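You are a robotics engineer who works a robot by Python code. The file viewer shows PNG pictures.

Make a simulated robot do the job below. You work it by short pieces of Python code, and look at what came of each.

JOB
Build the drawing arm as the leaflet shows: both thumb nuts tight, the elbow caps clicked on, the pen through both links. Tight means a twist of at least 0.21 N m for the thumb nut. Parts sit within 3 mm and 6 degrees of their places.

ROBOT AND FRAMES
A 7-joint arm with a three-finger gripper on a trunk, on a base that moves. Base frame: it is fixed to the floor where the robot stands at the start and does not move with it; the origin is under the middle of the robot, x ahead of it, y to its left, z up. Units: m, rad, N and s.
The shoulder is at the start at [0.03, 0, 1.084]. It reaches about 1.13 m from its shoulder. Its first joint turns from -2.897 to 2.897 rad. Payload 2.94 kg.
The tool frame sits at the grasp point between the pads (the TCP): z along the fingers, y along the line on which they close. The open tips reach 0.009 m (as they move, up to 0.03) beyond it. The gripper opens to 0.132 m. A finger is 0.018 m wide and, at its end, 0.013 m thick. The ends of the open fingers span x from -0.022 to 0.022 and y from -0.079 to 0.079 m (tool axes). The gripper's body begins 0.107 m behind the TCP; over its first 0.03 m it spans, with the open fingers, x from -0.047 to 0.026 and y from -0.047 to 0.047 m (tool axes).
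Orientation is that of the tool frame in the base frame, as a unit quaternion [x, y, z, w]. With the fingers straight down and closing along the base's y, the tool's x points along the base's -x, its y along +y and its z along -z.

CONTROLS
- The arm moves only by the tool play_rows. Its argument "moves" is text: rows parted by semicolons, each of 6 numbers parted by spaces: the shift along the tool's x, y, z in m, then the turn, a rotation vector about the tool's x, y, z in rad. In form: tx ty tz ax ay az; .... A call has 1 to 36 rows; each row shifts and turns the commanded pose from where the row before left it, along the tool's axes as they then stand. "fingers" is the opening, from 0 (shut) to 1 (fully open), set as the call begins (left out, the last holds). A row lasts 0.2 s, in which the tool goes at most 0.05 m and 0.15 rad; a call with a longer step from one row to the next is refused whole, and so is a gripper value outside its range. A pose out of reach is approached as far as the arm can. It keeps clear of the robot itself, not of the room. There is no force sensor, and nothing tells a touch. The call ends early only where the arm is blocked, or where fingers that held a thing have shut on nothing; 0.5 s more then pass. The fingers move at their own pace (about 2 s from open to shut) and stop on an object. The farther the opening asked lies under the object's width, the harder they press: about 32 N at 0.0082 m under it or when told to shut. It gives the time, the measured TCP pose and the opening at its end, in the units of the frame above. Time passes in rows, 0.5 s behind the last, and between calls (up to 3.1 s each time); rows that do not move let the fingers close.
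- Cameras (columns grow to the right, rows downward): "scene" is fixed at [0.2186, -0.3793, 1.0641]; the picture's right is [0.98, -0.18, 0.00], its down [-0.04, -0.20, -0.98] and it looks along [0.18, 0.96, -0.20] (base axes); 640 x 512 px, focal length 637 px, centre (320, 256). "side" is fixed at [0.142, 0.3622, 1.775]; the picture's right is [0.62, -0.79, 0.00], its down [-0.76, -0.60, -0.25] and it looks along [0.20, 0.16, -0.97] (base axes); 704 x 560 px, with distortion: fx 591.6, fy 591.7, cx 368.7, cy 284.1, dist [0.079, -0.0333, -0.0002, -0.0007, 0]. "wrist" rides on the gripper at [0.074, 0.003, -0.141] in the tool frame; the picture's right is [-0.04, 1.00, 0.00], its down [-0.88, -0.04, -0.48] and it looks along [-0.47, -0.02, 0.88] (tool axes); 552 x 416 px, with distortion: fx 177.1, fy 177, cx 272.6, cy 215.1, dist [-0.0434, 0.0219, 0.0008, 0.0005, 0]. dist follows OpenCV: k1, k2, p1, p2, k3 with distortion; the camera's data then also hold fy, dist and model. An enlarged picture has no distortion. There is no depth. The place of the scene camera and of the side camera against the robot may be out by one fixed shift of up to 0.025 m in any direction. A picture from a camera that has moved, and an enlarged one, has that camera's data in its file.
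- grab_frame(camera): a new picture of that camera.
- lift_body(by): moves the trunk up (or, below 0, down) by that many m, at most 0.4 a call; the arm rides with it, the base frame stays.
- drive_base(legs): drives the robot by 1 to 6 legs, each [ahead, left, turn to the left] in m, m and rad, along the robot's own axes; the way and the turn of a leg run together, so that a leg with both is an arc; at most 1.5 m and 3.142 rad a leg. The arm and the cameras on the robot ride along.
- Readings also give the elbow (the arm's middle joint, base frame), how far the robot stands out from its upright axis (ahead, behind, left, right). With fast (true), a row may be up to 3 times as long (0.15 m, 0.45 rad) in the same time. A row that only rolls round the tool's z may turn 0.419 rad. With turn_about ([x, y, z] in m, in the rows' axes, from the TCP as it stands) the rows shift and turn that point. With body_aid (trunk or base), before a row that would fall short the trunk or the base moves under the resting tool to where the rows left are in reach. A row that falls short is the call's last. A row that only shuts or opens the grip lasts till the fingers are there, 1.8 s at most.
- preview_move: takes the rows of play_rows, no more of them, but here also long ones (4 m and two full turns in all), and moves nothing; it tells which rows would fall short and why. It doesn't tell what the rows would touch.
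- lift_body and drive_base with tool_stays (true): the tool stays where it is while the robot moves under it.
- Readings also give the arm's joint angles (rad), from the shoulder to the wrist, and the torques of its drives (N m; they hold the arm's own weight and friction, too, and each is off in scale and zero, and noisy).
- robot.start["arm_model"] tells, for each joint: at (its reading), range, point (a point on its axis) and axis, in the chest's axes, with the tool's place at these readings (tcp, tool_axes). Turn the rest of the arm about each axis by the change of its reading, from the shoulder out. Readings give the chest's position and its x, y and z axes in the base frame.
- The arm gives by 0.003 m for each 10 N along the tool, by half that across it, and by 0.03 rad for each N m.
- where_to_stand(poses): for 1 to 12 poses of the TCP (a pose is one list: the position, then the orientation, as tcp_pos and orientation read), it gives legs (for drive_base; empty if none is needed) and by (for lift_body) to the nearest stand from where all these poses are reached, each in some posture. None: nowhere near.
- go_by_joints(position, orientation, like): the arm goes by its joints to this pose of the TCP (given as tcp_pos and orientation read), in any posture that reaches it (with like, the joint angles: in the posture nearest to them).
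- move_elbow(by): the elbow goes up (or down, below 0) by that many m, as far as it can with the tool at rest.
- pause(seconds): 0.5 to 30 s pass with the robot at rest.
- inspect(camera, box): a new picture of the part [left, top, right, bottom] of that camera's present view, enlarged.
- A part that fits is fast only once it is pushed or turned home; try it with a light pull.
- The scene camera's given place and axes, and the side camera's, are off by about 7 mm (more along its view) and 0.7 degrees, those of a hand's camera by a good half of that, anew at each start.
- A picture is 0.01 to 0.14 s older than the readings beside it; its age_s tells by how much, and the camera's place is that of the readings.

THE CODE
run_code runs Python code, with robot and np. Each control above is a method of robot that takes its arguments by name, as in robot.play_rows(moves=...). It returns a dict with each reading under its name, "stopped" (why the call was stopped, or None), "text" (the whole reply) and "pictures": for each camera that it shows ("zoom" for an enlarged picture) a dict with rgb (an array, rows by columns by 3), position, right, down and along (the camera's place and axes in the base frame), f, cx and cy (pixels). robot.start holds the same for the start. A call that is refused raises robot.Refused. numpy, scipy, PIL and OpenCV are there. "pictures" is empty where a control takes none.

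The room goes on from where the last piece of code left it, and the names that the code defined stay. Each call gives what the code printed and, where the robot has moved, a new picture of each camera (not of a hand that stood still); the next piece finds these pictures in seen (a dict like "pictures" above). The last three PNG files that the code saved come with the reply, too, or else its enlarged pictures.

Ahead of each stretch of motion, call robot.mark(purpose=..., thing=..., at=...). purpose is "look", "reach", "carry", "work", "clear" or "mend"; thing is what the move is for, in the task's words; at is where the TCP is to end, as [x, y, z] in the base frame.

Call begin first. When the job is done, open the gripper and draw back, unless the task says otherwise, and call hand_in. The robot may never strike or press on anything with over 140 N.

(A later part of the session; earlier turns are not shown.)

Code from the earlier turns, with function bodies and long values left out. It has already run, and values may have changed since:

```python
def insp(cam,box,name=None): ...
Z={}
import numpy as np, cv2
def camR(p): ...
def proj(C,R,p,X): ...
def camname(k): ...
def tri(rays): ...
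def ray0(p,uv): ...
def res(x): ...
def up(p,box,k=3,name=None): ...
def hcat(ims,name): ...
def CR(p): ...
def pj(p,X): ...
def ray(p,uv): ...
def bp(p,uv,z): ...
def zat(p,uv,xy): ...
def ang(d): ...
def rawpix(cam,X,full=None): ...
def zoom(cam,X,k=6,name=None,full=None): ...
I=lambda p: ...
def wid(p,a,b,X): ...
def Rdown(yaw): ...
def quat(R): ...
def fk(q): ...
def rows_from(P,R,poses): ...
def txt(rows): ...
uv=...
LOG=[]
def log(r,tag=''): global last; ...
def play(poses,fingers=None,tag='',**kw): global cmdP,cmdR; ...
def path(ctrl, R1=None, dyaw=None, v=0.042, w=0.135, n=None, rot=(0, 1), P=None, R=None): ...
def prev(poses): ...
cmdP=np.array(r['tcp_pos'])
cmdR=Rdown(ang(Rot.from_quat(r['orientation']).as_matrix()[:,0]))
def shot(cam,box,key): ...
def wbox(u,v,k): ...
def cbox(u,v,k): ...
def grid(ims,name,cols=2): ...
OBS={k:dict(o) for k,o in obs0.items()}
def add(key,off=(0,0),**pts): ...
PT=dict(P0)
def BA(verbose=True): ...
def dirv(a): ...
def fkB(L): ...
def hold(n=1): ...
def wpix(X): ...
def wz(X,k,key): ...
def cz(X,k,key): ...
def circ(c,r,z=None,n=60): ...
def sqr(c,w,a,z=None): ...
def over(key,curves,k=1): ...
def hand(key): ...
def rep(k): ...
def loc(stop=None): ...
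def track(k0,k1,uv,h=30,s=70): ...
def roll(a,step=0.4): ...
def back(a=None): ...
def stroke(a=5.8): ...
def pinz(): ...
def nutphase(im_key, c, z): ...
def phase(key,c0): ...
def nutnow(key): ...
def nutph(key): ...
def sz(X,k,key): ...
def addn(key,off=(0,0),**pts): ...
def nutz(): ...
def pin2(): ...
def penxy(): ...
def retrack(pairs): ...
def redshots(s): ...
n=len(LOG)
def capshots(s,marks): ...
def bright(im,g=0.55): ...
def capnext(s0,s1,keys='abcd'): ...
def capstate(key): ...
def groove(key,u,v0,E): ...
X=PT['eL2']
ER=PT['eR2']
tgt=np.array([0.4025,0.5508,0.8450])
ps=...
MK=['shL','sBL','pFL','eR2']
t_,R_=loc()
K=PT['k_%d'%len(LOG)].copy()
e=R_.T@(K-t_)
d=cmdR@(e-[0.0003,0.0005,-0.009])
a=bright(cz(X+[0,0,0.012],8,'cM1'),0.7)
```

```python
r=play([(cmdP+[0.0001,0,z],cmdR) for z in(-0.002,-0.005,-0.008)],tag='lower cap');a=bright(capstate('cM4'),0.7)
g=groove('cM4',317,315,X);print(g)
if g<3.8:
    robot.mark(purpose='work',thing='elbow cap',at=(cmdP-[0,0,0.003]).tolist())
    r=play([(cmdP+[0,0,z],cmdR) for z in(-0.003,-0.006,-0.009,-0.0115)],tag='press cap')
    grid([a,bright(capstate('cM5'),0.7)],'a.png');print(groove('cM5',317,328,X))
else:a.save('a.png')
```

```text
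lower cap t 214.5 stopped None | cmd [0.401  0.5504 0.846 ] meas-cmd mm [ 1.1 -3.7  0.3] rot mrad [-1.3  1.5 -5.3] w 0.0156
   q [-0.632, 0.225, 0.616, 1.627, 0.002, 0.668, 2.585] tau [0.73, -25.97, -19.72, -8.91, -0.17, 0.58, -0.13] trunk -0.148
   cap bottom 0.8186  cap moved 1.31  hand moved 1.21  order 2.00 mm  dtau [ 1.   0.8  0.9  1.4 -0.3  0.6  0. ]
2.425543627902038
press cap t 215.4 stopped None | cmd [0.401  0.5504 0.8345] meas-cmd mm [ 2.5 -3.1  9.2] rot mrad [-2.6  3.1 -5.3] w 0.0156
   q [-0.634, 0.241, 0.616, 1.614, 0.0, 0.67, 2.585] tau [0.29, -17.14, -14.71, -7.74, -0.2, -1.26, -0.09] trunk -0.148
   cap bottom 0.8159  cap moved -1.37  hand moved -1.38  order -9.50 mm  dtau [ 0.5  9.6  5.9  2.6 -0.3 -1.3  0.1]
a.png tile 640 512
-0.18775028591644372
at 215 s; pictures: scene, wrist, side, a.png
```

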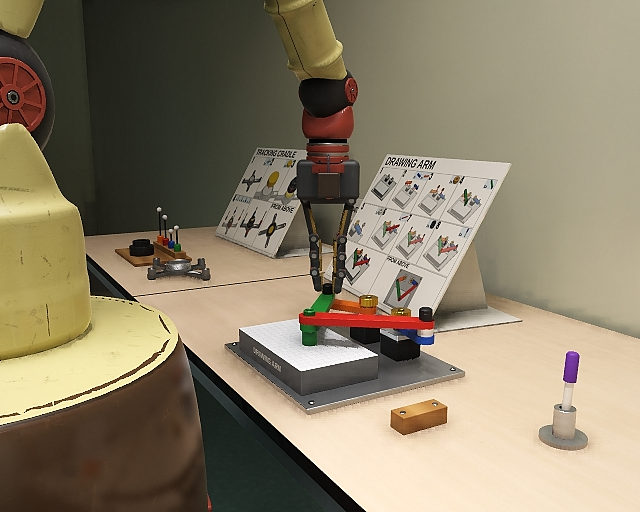

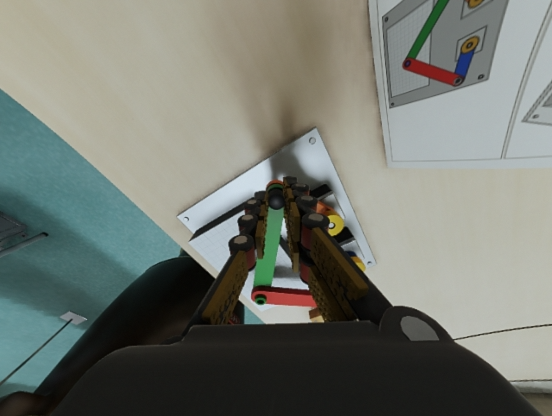

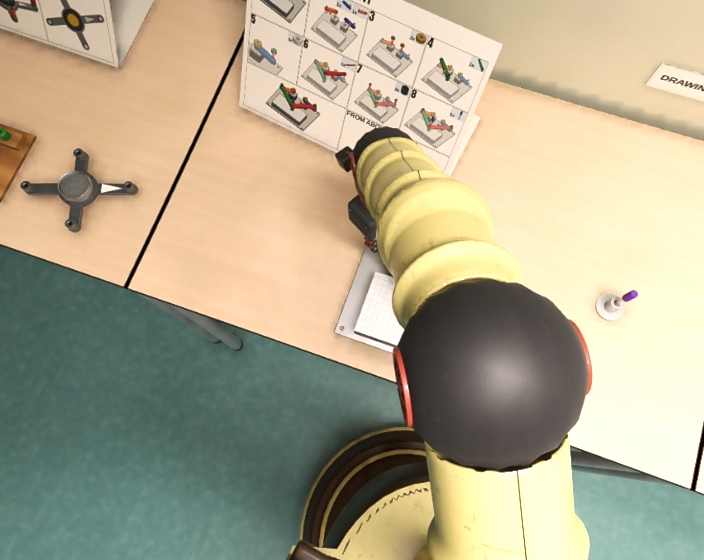

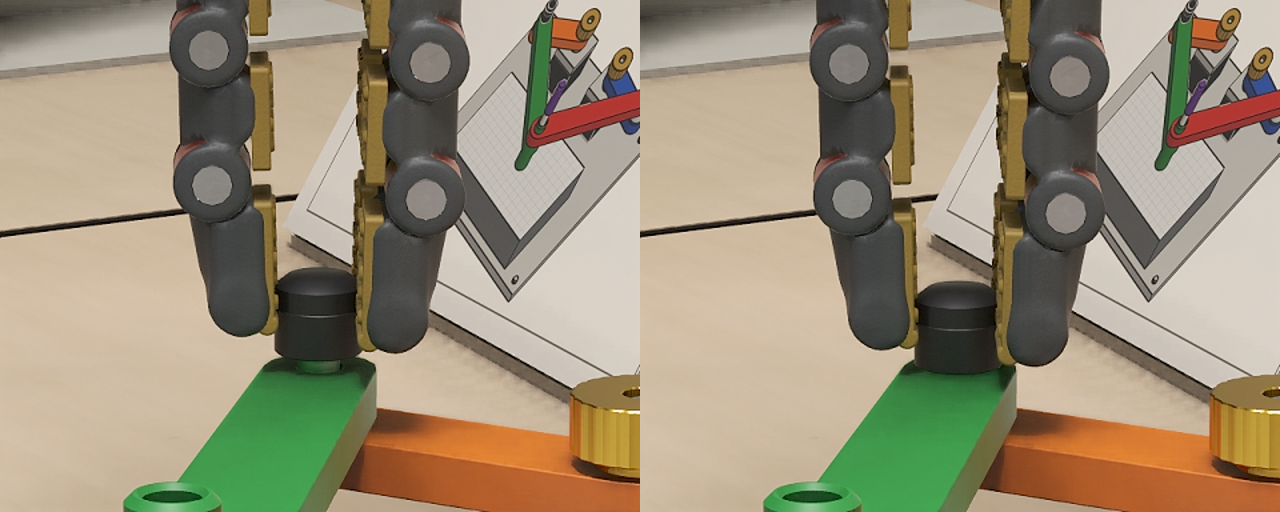

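```python
r=play([(cmdP+[0,0,z],cmdR) for z in(0.004,0.008,0.0105,0.0115)],tag='pull cap')
a=bright(capstate('cM6'),0.7);print(groove('cM6',317,326,X))
r=robot.pause(seconds=1.5);last=r
b=bright(capstate('cM7'),0.7);print(groove('cM7',317,326,X))
grid([a,b],'a.png')
```

```text
pull cap t 216.3 stopped None | cmd [0.401  0.5504 0.846 ] meas-cmd mm [ 2.5 -3.1 -2.1] rot mrad [-5.6  0.5 -6.8] w 0.0156
   q [-0.634, 0.23, 0.618, 1.623, -0.002, 0.668, 2.588] tau [-0.69, -28.87, -22.32, -10.92, 0.05, 0.32, -0.07] trunk -0.148
   cap bottom 0.8160  cap moved -1.30  hand moved -1.27  order 2.00 mm  dtau [-0.4 -2.1 -1.7 -0.6 -0.   0.3  0.1]
-0.1528244547466251
   cap bottom 0.8190  cap moved 1.74  hand moved 1.70  order 2.00 mm  dtau [ 0.3  0.7 -0.7 -0.8  0.  -0.   0. ]
1.5091358863672522
a.png tile 640 512
at 218 s; pictures: scene, wrist, side, a.png
```

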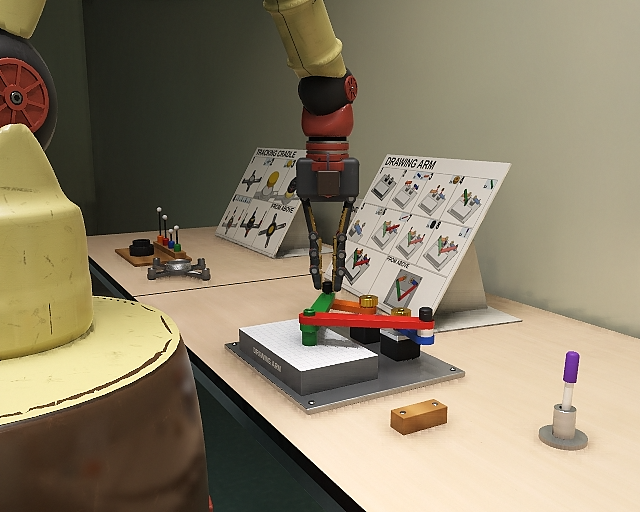

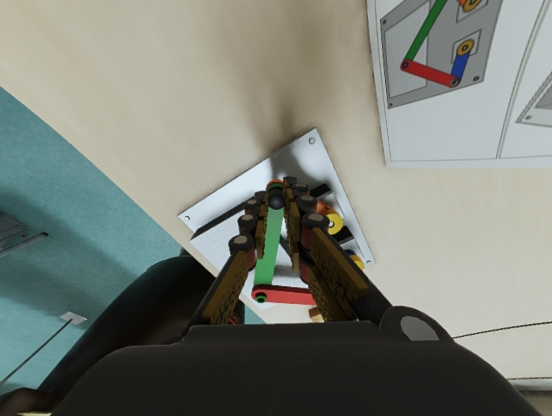

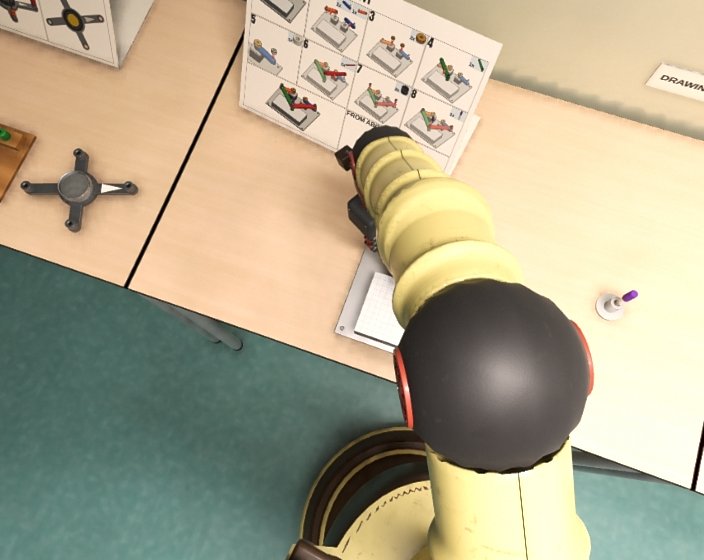

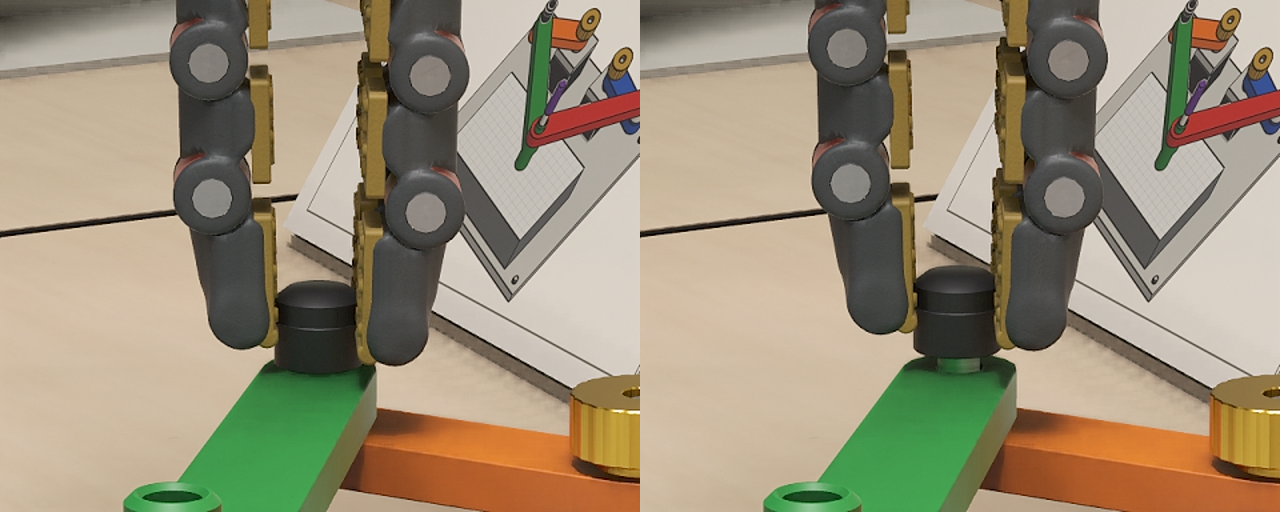

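```python
robot.mark(purpose='mend',thing='left elbow cap',at=[0.4029,0.5481,0.8440])
p=np.array([0.4009,0.5504,0.854])
play([(cmdP+(p-cmdP)*0.5,cmdR),(p,cmdR)],tag='lift clear 2')
im=capstate('cN0')
grid([im,wz(X+[0,0,0.008],7,'wN0a')],'a.png')
print(last['tcp_pos'],last['gripper_width'])
```

```text
lift clear 2 t 218.7 stopped None | cmd [0.4009 0.5504 0.854 ] meas-cmd mm [ 1.6 -3.   0.8] rot mrad [-4.1  1.8 -6.8] w 0.0156
   q [-0.634, 0.218, 0.607, 1.627, 0.0, 0.688, 2.587] tau [-0.51, -25.31, -20.89, -10.75, -0.05, 0.17, -0.08] trunk -0.148
Traceback (most recent call last):
  File "code112", line 5, in <module>
    im=capstate('cN0')
  File "code93", line 7, in capstate
    u=track(k0,key,REF['cap']+[0,8],26,50)-[0,8];h=track(k0,key,REF['hinge'],30,60)
      ~~~~~^^^^^^^^^^^^^^^^^^^^^^^^^^^^^^^
  File "code43", line 7, in track
    return np.array([l+i+h+sub(*m[j,i-1:i+2])+uv[0]-u,t+j+h+sub(*m[j-1:j+2,i])+uv[1]-v])
                                                            ~~~^^^^^^^^^^^^^^^
TypeError: track.<locals>.<lambda>() missing 3 required positional arguments: 'p', 'q', and 'r'
at 219 s; pictures: scene, wrist, side, 780_zoom.png
```

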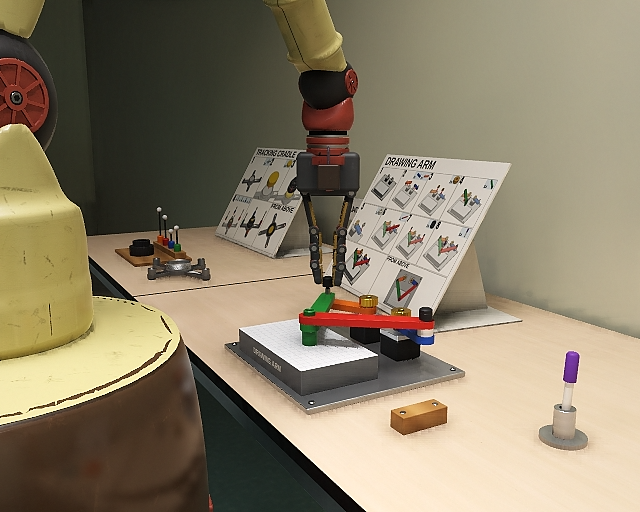

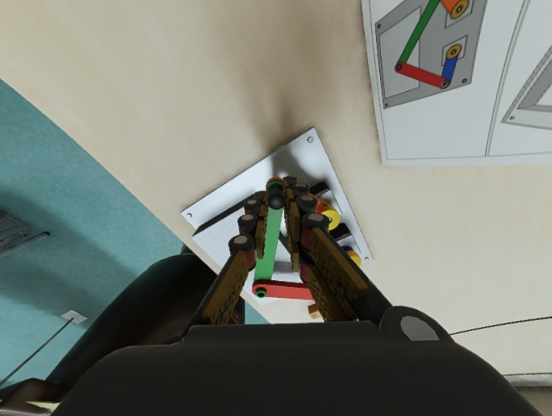

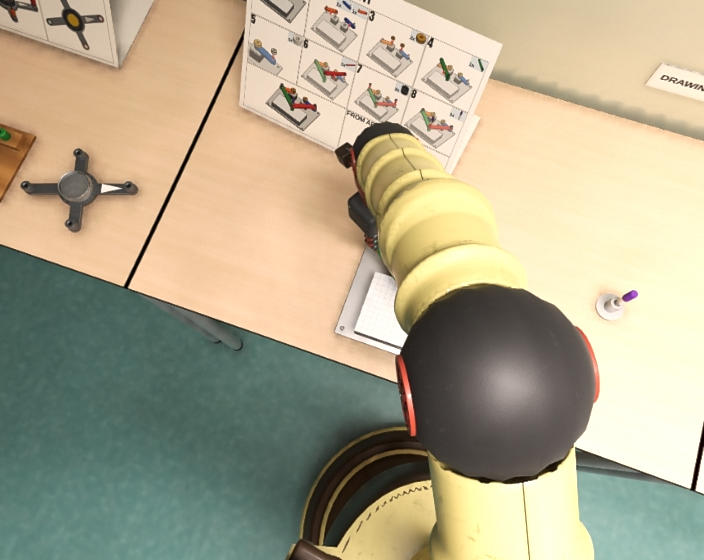

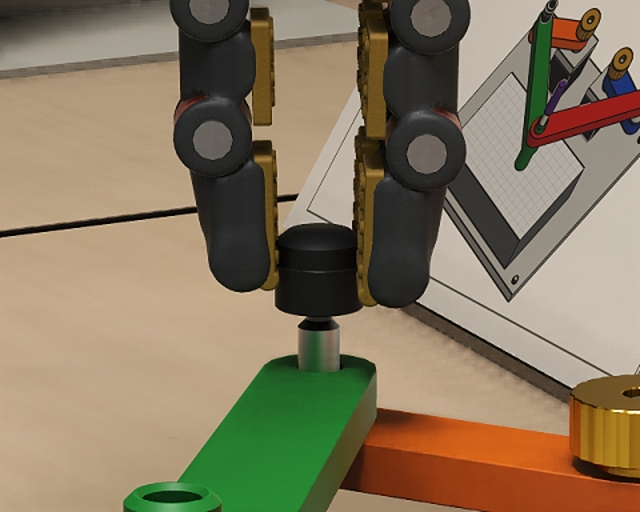

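```python
print([k for k in Z if k[0]=='w'][-25:]); print([k for k in Z if k[0]=='c'][-16:])
a=wz(X+[0,0,0.008],7,'wN0a')
for i,l in list(enumerate(LOG))[-14:]:
    try: print(i,l.get('tag'),l['tcp_pos'])
    except Exception as e: print(i,type(l),l[0] if isinstance(l,tuple) else e, (l[1]['tcp_pos'] if isinstance(l[1],dict) else l[1]))
grid([bright(a,0.7)],'a.png')
```

```text
['wY1b', 'wY1c', 'wY1d', 'wY1e', 'wY2a', 'wY2b', 'wY2c', 'wY2d', 'wY2e', 'wY3a', 'wY3b', 'wY3c', 'wY3d', 'wY3e', 'wPen', 'wM0a', 'wM0b', 'wM0c', 'wM0d', 'wM0e', 'wM3a', 'wM3b', 'wM3c', 'wM3d', 'wM3e']
['cY5', 'cPen', 'cBoss', 'cL9', 'cY6', 'cY7', 'cM0', 'cY8', 'cM1', 'cM2', 'cM3', 'cM4', 'cM5', 'cM6', 'cM7', 'cN0']
99 centre cap [0.4926, 0.3561, 0.8632]
100 lower cap [0.4905, 0.3554, 0.8573]
101 press cap [0.4904, 0.3556, 0.8543]
102 pull cap [0.4905, 0.3557, 0.8544]
103 ease pull [0.4904, 0.3556, 0.8544]
104 release cap [0.4891, 0.3558, 0.854]
105 back to left cap [0.4056, 0.5476, 0.8466]
106 regrip cap [0.4031, 0.5466, 0.8443]
107 pull cap [0.4013, 0.5476, 0.8465]
108 lift cap clear [0.4025, 0.5467, 0.8548]
109 lower cap [0.4021, 0.5467, 0.8463]
110 press cap [0.4035, 0.5473, 0.8437]
111 pull cap [0.4035, 0.5473, 0.8439]
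112 lift clear 2 [0.4025, 0.5474, 0.8548]
a.png tile 552 417
at 219 s; pictures: a.png
```

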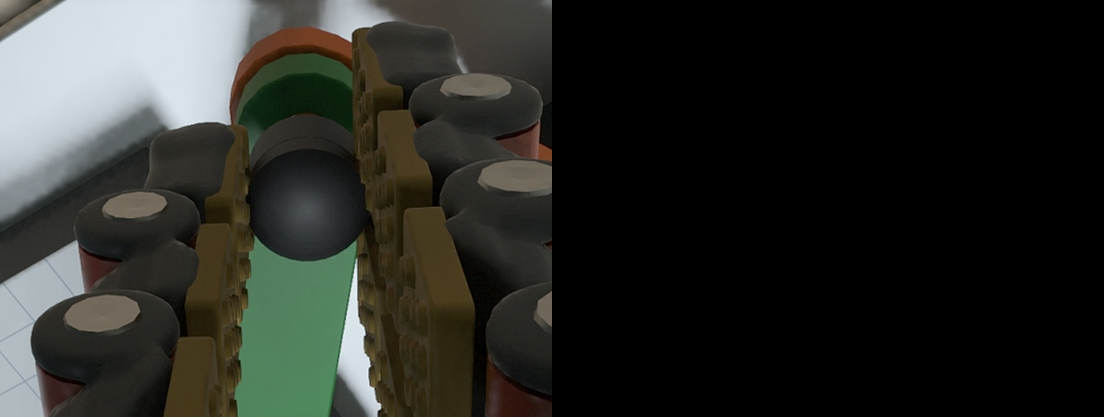

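```python
p=np.array([0.4009,0.5504,0.846])
play([(cmdP+(p-cmdP)*0.55,cmdR),(p,cmdR)],tag='lower cap 3')
im=capstate('cN1')
print(groove('cN1',317,308,X))
grid([im],'a.png')
```

```text
lower cap 3 t 219.4 stopped None | cmd [0.4009 0.5504 0.846 ] meas-cmd mm [ 2.  -3.1  1.2] rot mrad [-4.3 -1.  -5.3] w 0.0156
   q [-0.635, 0.227, 0.616, 1.625, -0.002, 0.672, 2.588] tau [-1.07, -26.43, -20.18, -9.58, 0.08, 0.28, -0.07] trunk -0.148
   cap bottom 0.8193  cap moved 2.04  hand moved 2.10  order 2.00 mm  dtau [-0.8  0.4  0.4  0.7 -0.   0.3  0.1]
3.199129289700786
a.png tile 640 512
at 219 s; pictures: scene, wrist, side, a.png
```

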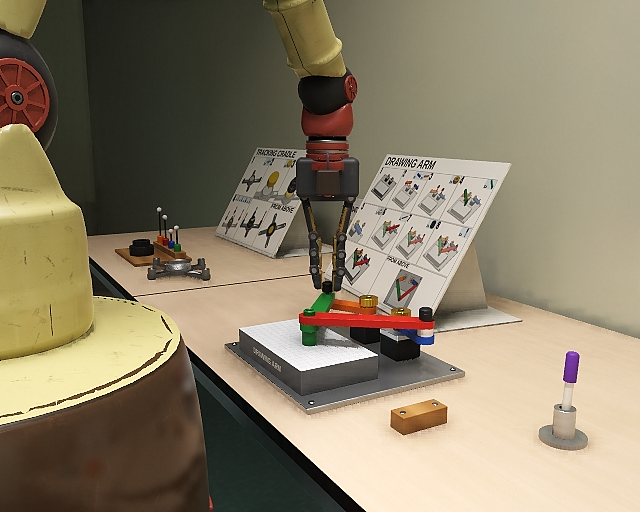

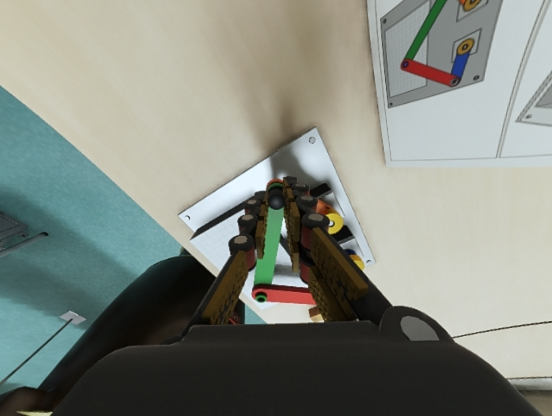

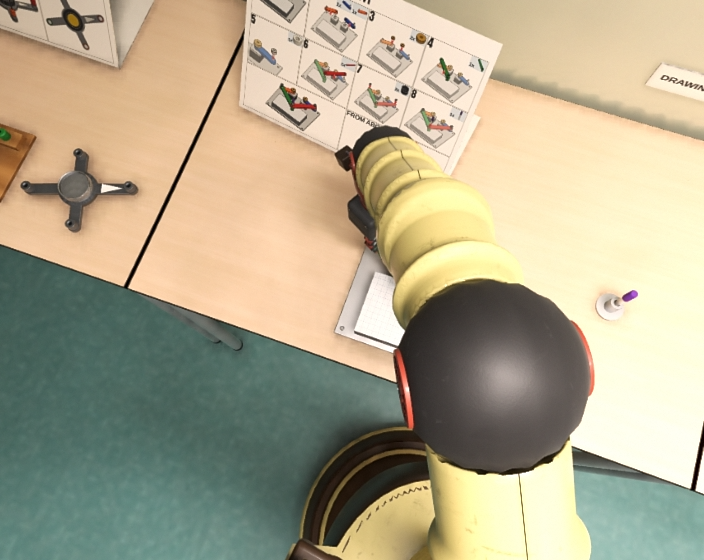

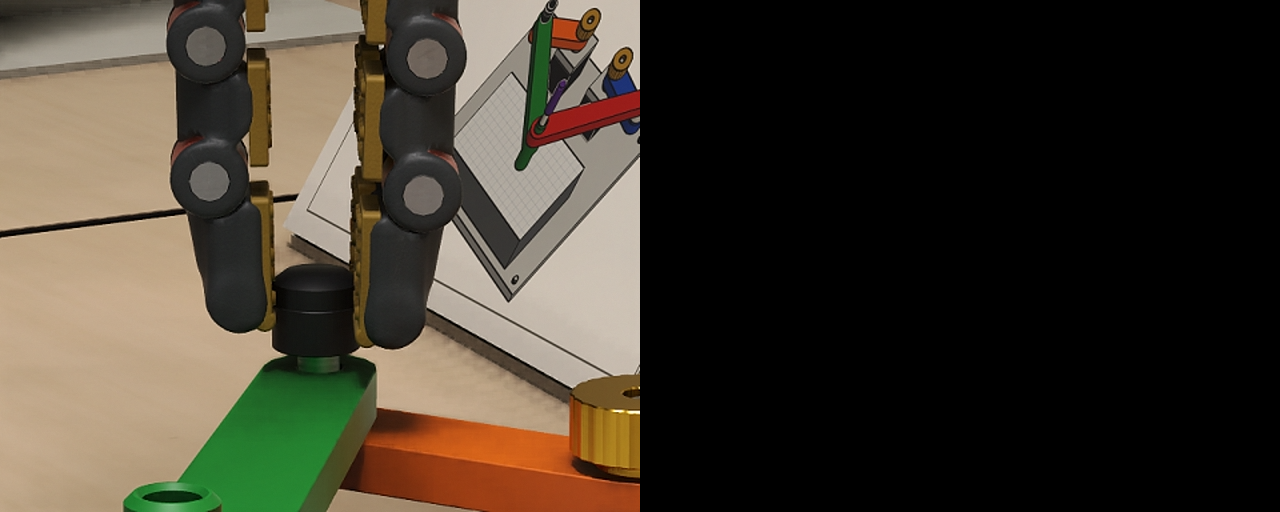

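```python
from PIL import Image
ims=[]
for k in ['cM0','cM1','cM2','cM4','cM5','cM6','cM7','cN1']:
    vals=[]
    g=Z[k]['rgb'][290:345,309:326].astype(float).mean((1,2));v0=290+int(np.argmax(g[8:-2]-0.5*(g[4:-6]+np.r_[g[12:],g[-2:]])))+8
    print(k,v0,round(groove(k,317,v0,X),2))
    ims.append(bright(I(Z[k]).crop((240,260,400,400)).resize((480,420),Image.BICUBIC),0.6))
W=Image.new('RGB',(480*4,840))
for i,m in enumerate(ims): W.paste(m,(480*(i%4),420*(i//4)))
W.save('a.png')
for i in range(106,114): print(i,LOG[i]['tag'],LOG[i]['t'],LOG[i]['joint torques'])
```

```text
cM0 323 1.03
cM1 323 1.14
cM2 316 2.48
cM4 316 2.42
cM5 330 -0.19
cM6 329 -0.15
cM7 314 2.86
cN1 312 3.2
106 regrip cap 212.0 [-0.17, -26.12, -20.85, -10.48, 0.06, 0.06, -0.16]
107 pull cap 212.6 [-0.56, -25.65, -20.84, -10.35, 0.04, 0.19, -0.09]
108 lift cap clear 213.5 [-0.01, -25.57, -20.82, -10.9, 0.08, 0.16, -0.14]
109 lower cap 214.5 [0.73, -25.97, -19.72, -8.91, -0.17, 0.58, -0.13]
110 press cap 215.4 [0.29, -17.14, -14.71, -7.74, -0.2, -1.26, -0.09]
111 pull cap 216.3 [-0.69, -28.87, -22.32, -10.92, 0.05, 0.32, -0.07]
112 lift clear 2 218.7 [-0.51, -25.31, -20.89, -10.75, -0.05, 0.17, -0.08]
113 lower cap 3 219.4 [-1.07, -26.43, -20.18, -9.58, 0.08, 0.28, -0.07]
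at 219 s; pictures: a.png
```

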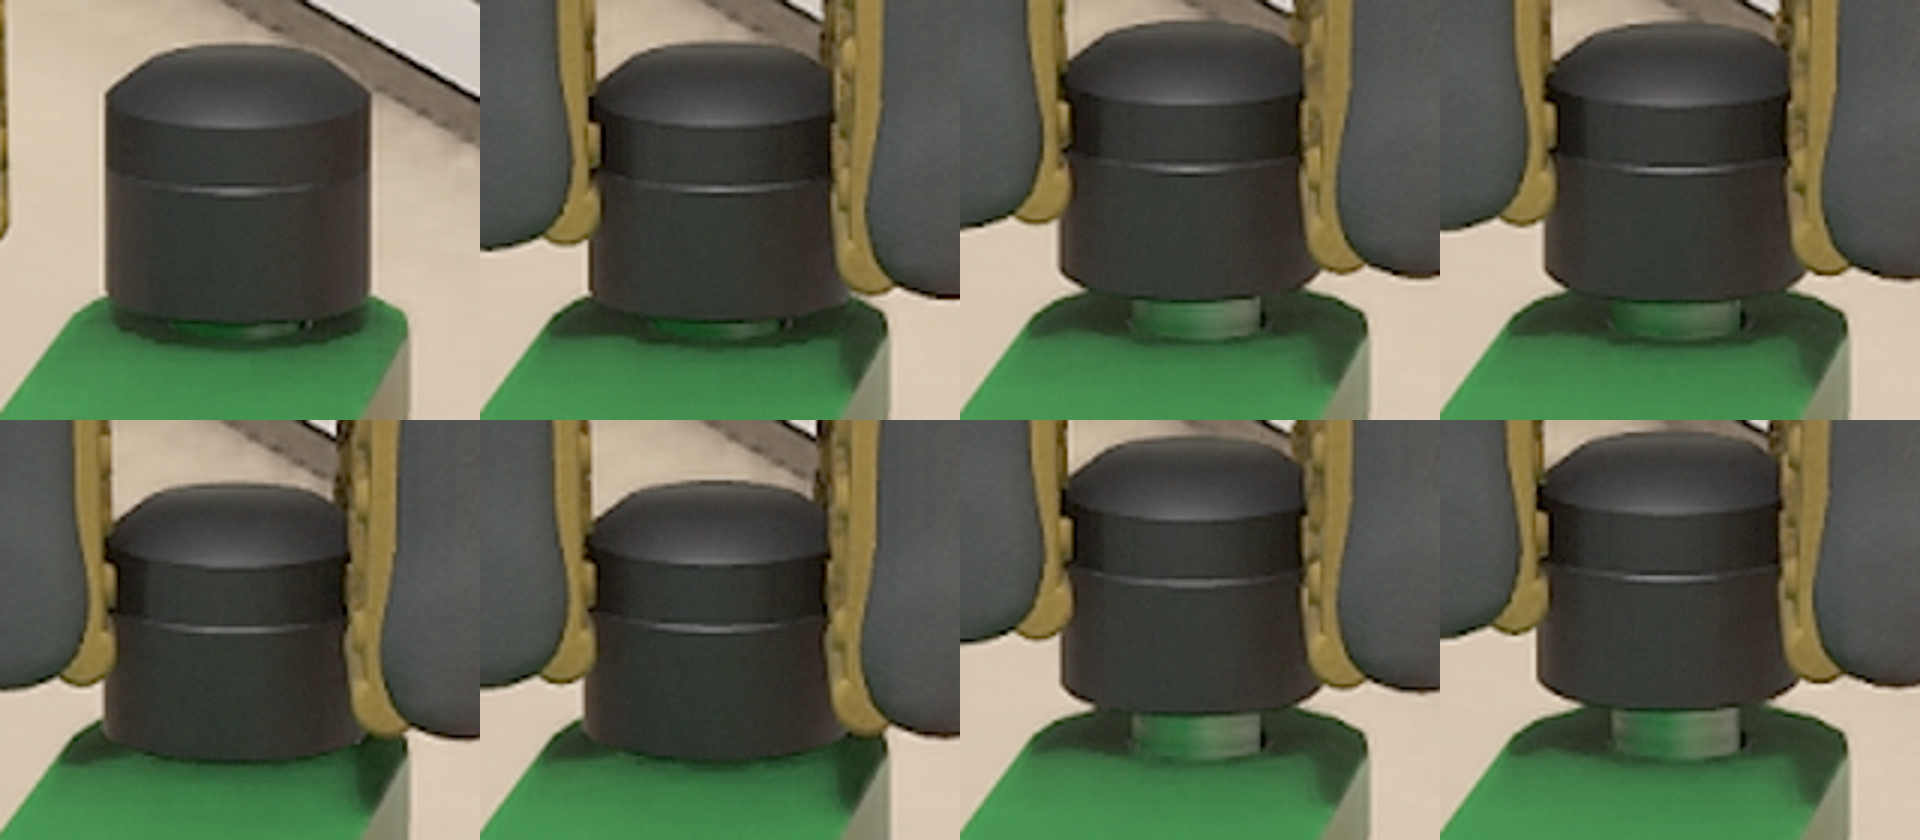

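```python
robot.mark(purpose='work',thing='left elbow cap',at=[0.4033,0.5474,0.8437])
P0=np.array([0.4012,0.5504,0])
play([(P0+[0,0,z],cmdR) for z in (0.8425,0.839,0.836,0.8338)],tag='press cap 3')
im=capstate('cN2')
print(groove('cN2',317,328,X))
grid([im],'a.png')
```

```text
press cap 3 t 220.4 stopped None | cmd [0.4012 0.5504 0.8338] meas-cmd mm [ 2.  -2.6  9.7] rot mrad [-4.3 -1.  -5.3] w 0.0156
   q [-0.635, 0.243, 0.616, 1.614, -0.002, 0.67, 2.588] tau [0.47, -16.62, -13.89, -7.41, -0.08, -1.51, -0.12] trunk -0.148
   cap bottom 0.8159  cap moved -1.39  hand moved -1.42  order -10.20 mm  dtau [ 0.7 10.2  6.7  2.9 -0.2 -1.5  0. ]
-0.19399368931838357
a.png tile 640 512
at 220 s; pictures: scene, wrist, side, a.png
```

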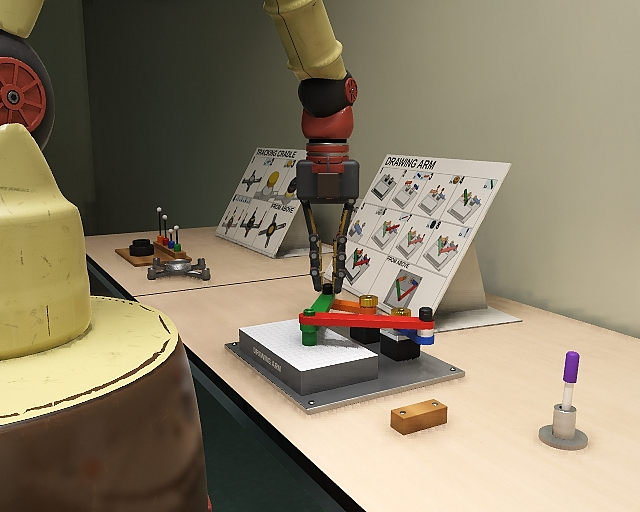

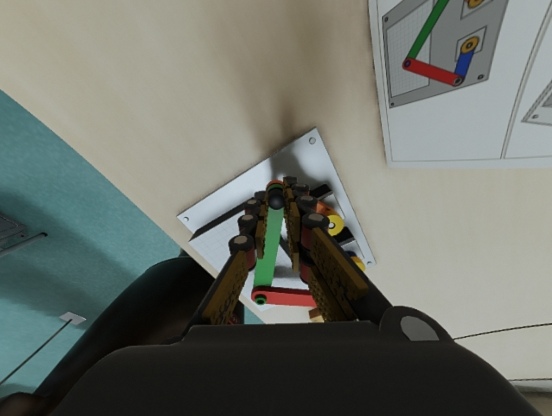

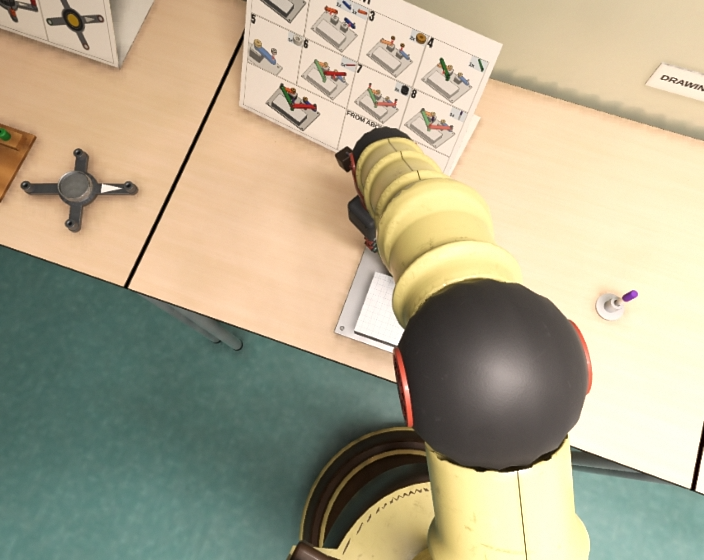

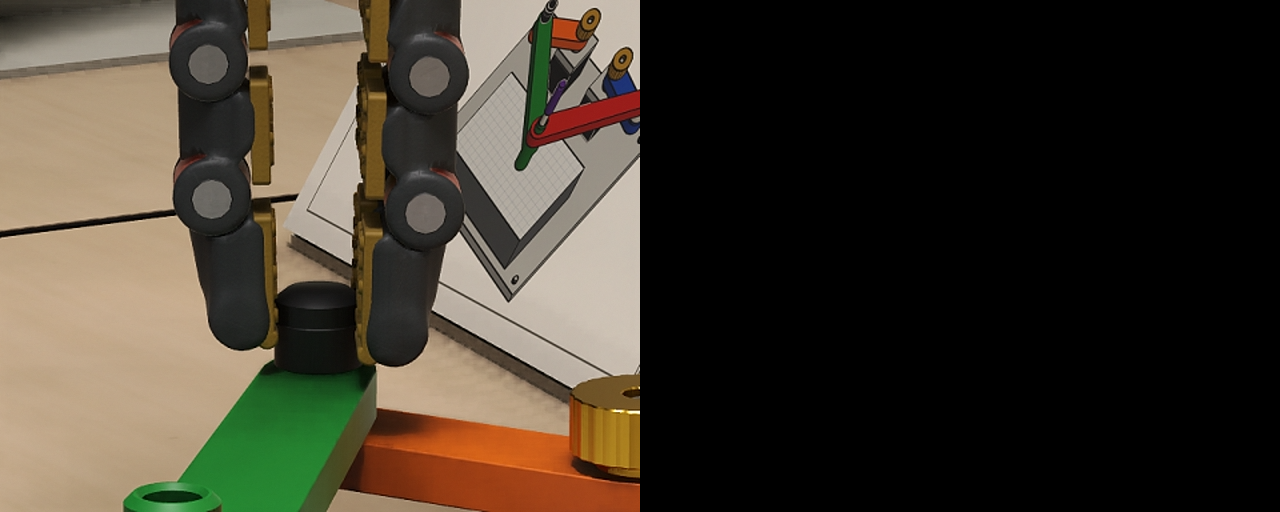

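```python
play([(P0+[0,0,z],cmdR) for z in (0.840,0.8428,0.8440)],tag='light pull 3')
im=capstate('cN3')
print(groove('cN3',317,328,X))
grid([im],'a.png')
```

```text
light pull 3 t 221.2 stopped None | cmd [0.4012 0.5504 0.844 ] meas-cmd mm [ 2.  -2.6 -0.3] rot mrad [-4.1  1.8 -6.8] w 0.0156
   q [-0.635, 0.234, 0.618, 1.621, -0.002, 0.668, 2.588] tau [-1.18, -27.76, -21.72, -10.99, 0.32, 0.04, -0.1] trunk -0.148
   cap bottom 0.8160  cap moved -1.32  hand moved -1.36  order 0.00 mm  dtau [-0.9 -1.  -1.1 -0.7  0.2  0.   0. ]
-0.16054899133188805
a.png tile 640 512
at 221 s; pictures: scene, wrist, side, a.png
```

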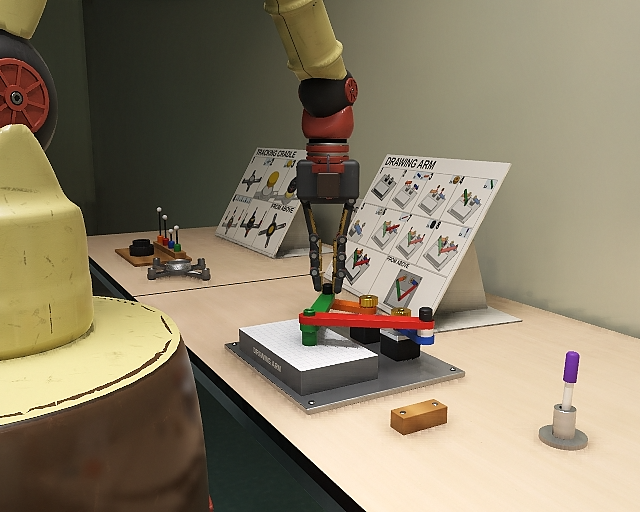

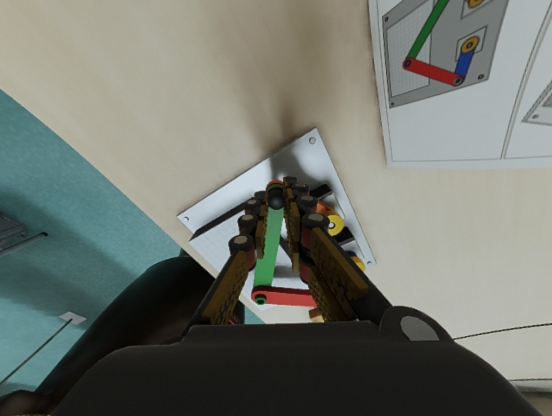

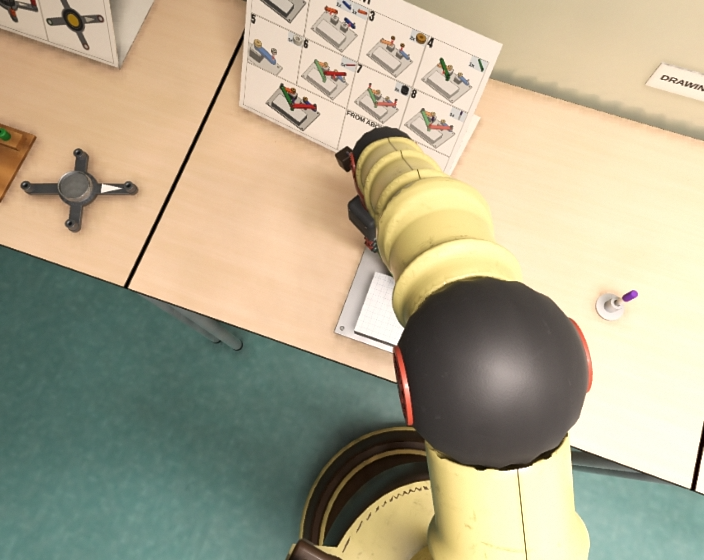

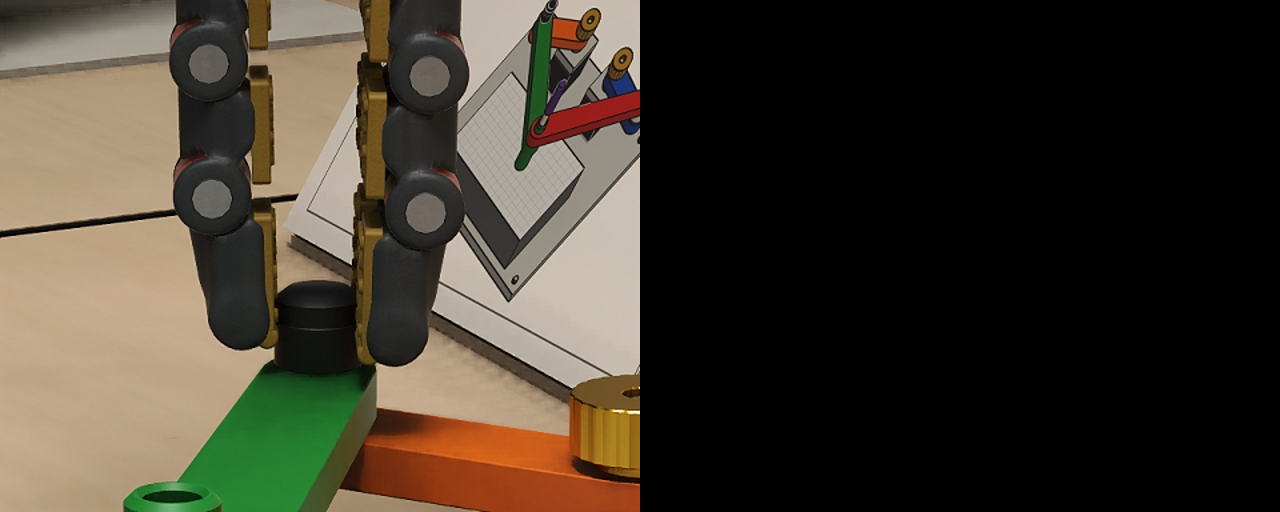

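```python
robot.mark(purpose='clear',thing='left elbow cap',at=[0.4032,0.5478,0.8437])
play([(P0+[0,0,0.8425],cmdR)]*3,fingers=0.032/0.132,tag='release left cap')
a=cz(X+[0,0,0.012],8,'cN4');print('left',groove('cN4',318,327,X))
b=cz(ER+[0,0,0.012],8,'cN5');print('right',groove('cN5',315,345,ER))
c=cz(PT['pen']-[0,0,0.04],4.5,'cPen2');d=sz(PT['pen']-[0,0,0.04],8,'sPen2')
grid([a,b,c,d],'a.png')
```

```text
release left cap t 222.0 stopped None | cmd [0.4012 0.5504 0.8425] meas-cmd mm [ 3.  -3.4  2.5] rot mrad [-5.6  0.5 -6.8] w 0.0315
   q [-0.634, 0.234, 0.616, 1.62, -0.002, 0.67, 2.588] tau [-0.48, -25.88, -20.91, -10.68, -0.02, 0.15, -0.13] trunk -0.148
left -0.1674840244614284
right -0.15971194514519116
a.png tile 704 563
at 222 s; pictures: scene, wrist, side, a.png
```

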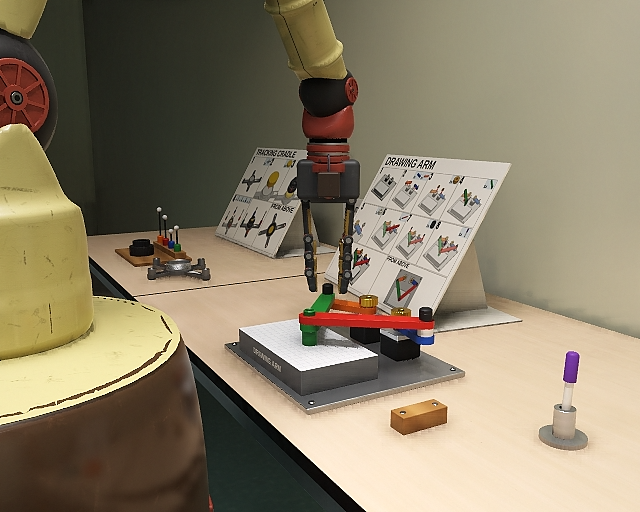

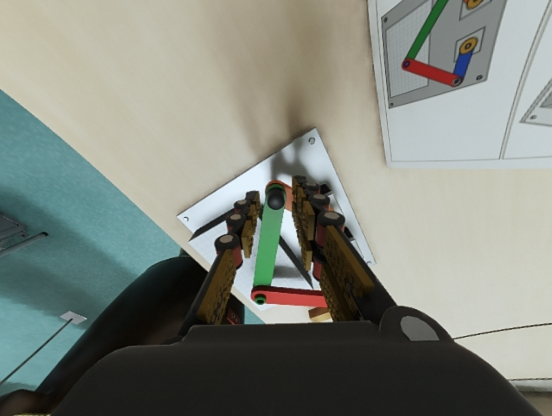

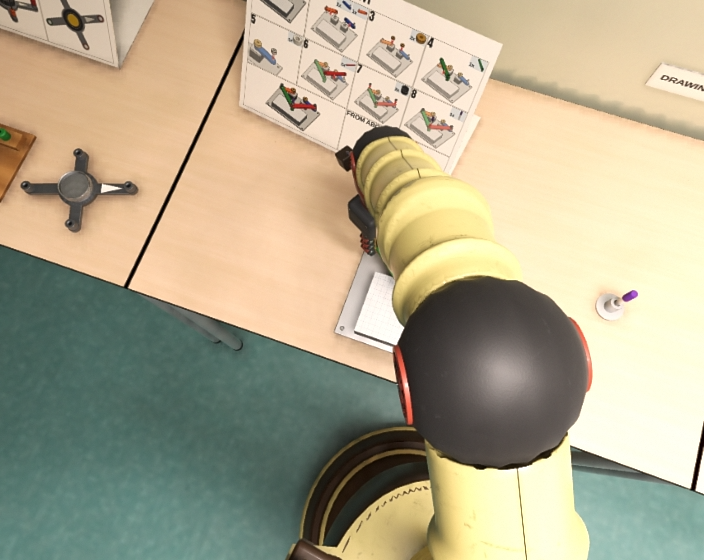

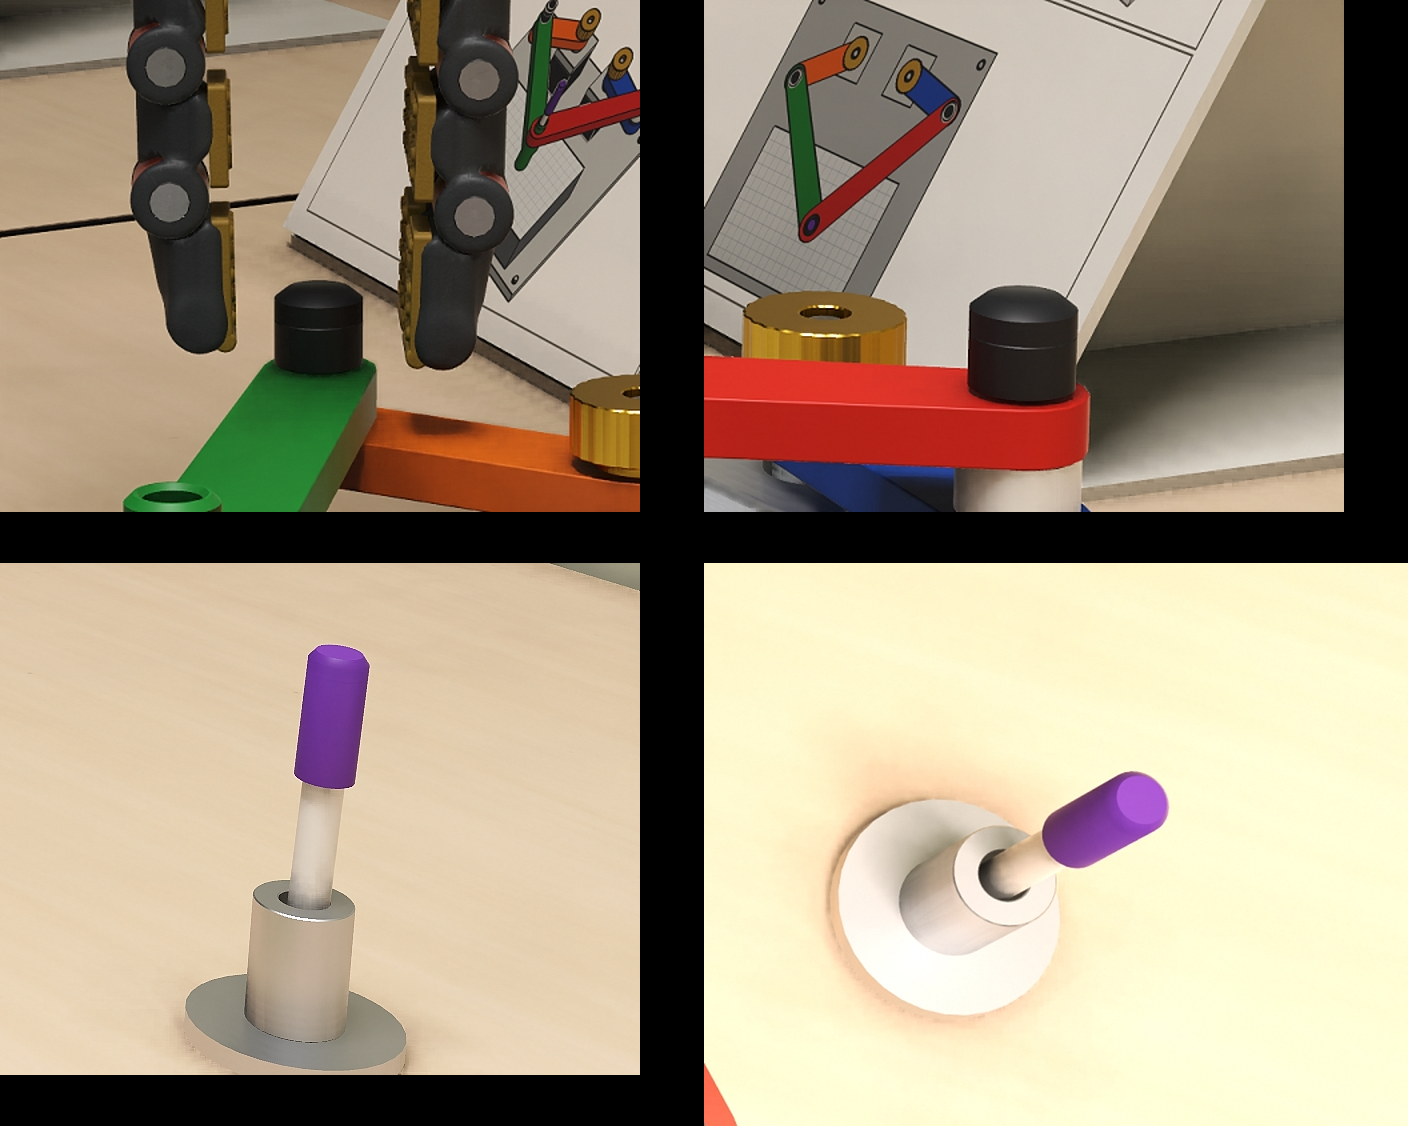

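```python
import cv2
def purple(key):
    a=Z[key]['rgb'].astype(int);m=((a[...,2]-a[...,1]>30)&(a[...,0]-a[...,1]>12)&(a[...,2]>a[...,0])).astype(np.uint8)
    n,l,st,_=cv2.connectedComponentsWithStats(m);return l==1+np.argmax(st[1:,4])
def axis_plane(key,lo=0.25,hi=0.75):
    v,u=np.nonzero(purple(key));P=np.c_[u,v]+.5;c=P.mean(0);d=np.linalg.svd(P-c,full_matrices=False)[2][0]
    for it in range(4):
        n=np.array([-d[1],d[0]]);s=(P-c)@d;t=(P-c)@n;a,b=s.min()+lo*np.ptp(s),s.min()+hi*np.ptp(s);m=(s>a)&(s<b)
        k,o=np.polyfit(s[m],t[m],1);c=c+o*n;d=d+k*n;d/=np.linalg.norm(d)
    C,r1=ray(Z[key],c+40*d);_,r2=ray(Z[key],c-40*d);N=np.cross(r1,r2);N/=np.linalg.norm(N)
    return C,N,c,d,m.sum()/(b-a)
A1=axis_plane('cPen2');A2=axis_plane('sPen2',0.3,0.7)
ax=np.cross(A1[1],A2[1]);print('plane angle sin',np.linalg.norm(ax));ax/=ax[2];print('pen axis',ax)
mid=tri([ray(Z['cPen2'],A1[2]),ray(Z['sPen2'],A2[2])]);print('purple mid',mid, 'diam',A1[4]*np.linalg.norm(mid-A1[0])/Z['cPen2']['f'])
print('top',tri([ray(Z['cPen2'],(339,89)),ray(Z['sPen2'],(437,238))]))
print('holder top',tri([ray(Z['cPen2'],(304,337)),ray(Z['sPen2'],(301,312))]))
```

```text
plane angle sin 0.9719030703379661
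pen axis [0.0551 0.0111 1.    ]
purple mid [0.578  0.1717 0.8254] diam 0.014920072452112803
top [0.5785 0.1718 0.8406]
holder top [0.5756 0.1734 0.7804]
at 222 s; pictures: none, as the robot has not moved
```

```python
OFF=np.array([-0.002,-0.003,-0.0226])
G=np.array([0.5768,0.1727,0.8185])
pre=G-OFF+[0,0,0.034]
ps=path([cmdP+[0,0,0.035],cmdP+[0.002,-0.004,0.075],[0.49,0.363,0.925],[pre[0],pre[1],0.92],pre],Rdown(71),rot=(0.15,0.85))
prev(ps);print(np.array([p for p,_ in ps]).round(4))
```

```text
15 every row is in reach
[[0.4012 0.5504 0.8524]
 [0.4016 0.5495 0.8821]
 [0.4102 0.5317 0.9112]
 [0.4268 0.4965 0.9182]
 [0.4437 0.4608 0.921 ]
 [0.4607 0.425  0.9223]
 [0.4776 0.3891 0.9231]
 [0.4946 0.3533 0.9235]
 [0.5116 0.3175 0.9234]
 [0.5285 0.2817 0.9228]
 [0.5455 0.2459 0.9211]
 [0.5622 0.2107 0.9142]
 [0.5746 0.1847 0.8988]
 [0.5785 0.1762 0.8817]
 [0.5788 0.1757 0.8751]]
at 222 s; pictures: scene, wrist, side
```

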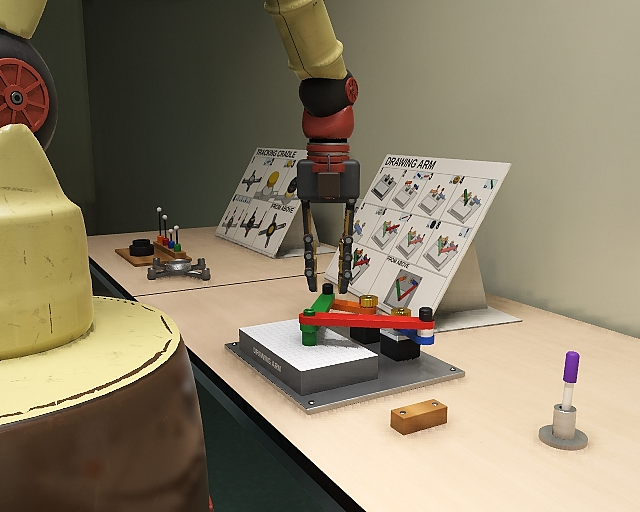

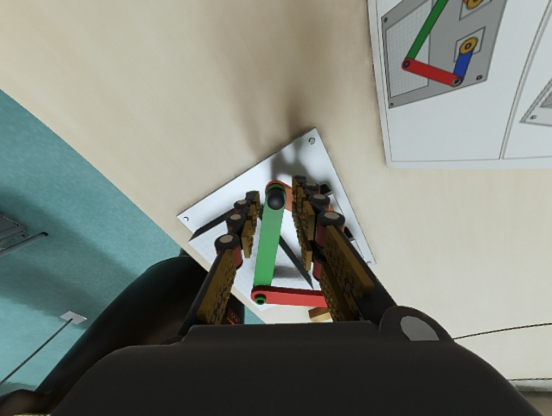

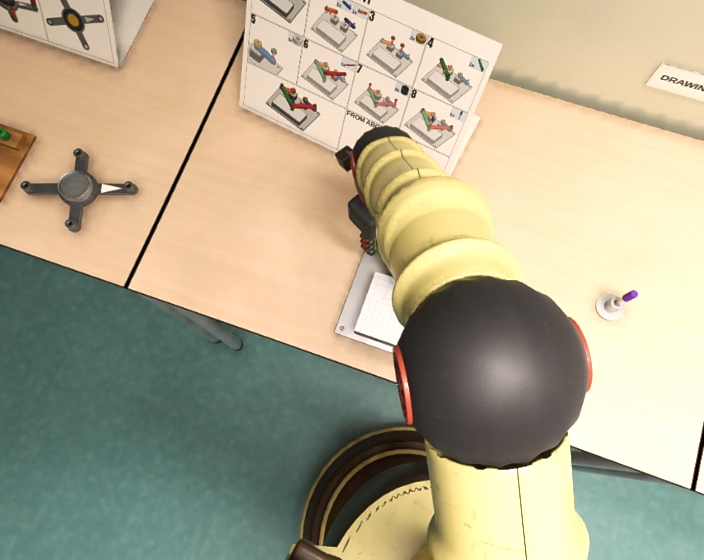

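```python
robot.mark(purpose='reach',thing='pen',at=(G-OFF).tolist())
play(ps,tag='to pen')
Q=PT['pen']+[0,0,0.003]
grid([cz(Q,5,'cP0'),wz(Q,6,'wP0a'),sz(Q,6,'sP0'),wz(PT['pen']-[0,0,0.04],3,'wP0b')],'a.png')
print(rep('wP0a'))
```

```text
to pen t 225.6 stopped None | cmd [0.5788 0.1757 0.8751] meas-cmd mm [-1.2 -6.5 -0.1] rot mrad [-2.8  0.5 -6.6] w 0.0315
   q [0.159, 0.188, 0.592, 1.639, -0.002, 0.719, 1.955] tau [-0.53, -25.61, -20.64, -10.92, -0.03, -0.03, -0.06] trunk -0.148
a.png tile 704 563
Traceback (most recent call last):
  File "code122", line 6, in <module>
    print(rep('wP0a'))
          ~~~^^^^^^^^
  File "code32", line 6, in rep
    L=LOG[Z[k]['stop']-1];t_,R_=hand(k);print(k,'tip',t_,'-cmd',((t_-L['cmdP'])*1e3).round(1),'-read',((t_-L['tcp_pos'])*1e3).round(1),'rot',(Rot.from_matrix(R_@L['cmdR'].T).as_rotvec()*1e3).round(1));return t_,R_
                                ~~~~^^^
  File "code25", line 17, in hand
    Cw,Rw=CR(Z[key]);return Cw+Rw@G['t'],Rw@G['R']
                                  ~^^^^^
IndexError: only integers, slices (`:`), ellipsis (`...`), numpy.newaxis (`None`) and integer or boolean arrays are valid indices
at 226 s; pictures: scene, wrist, side, a.png
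```

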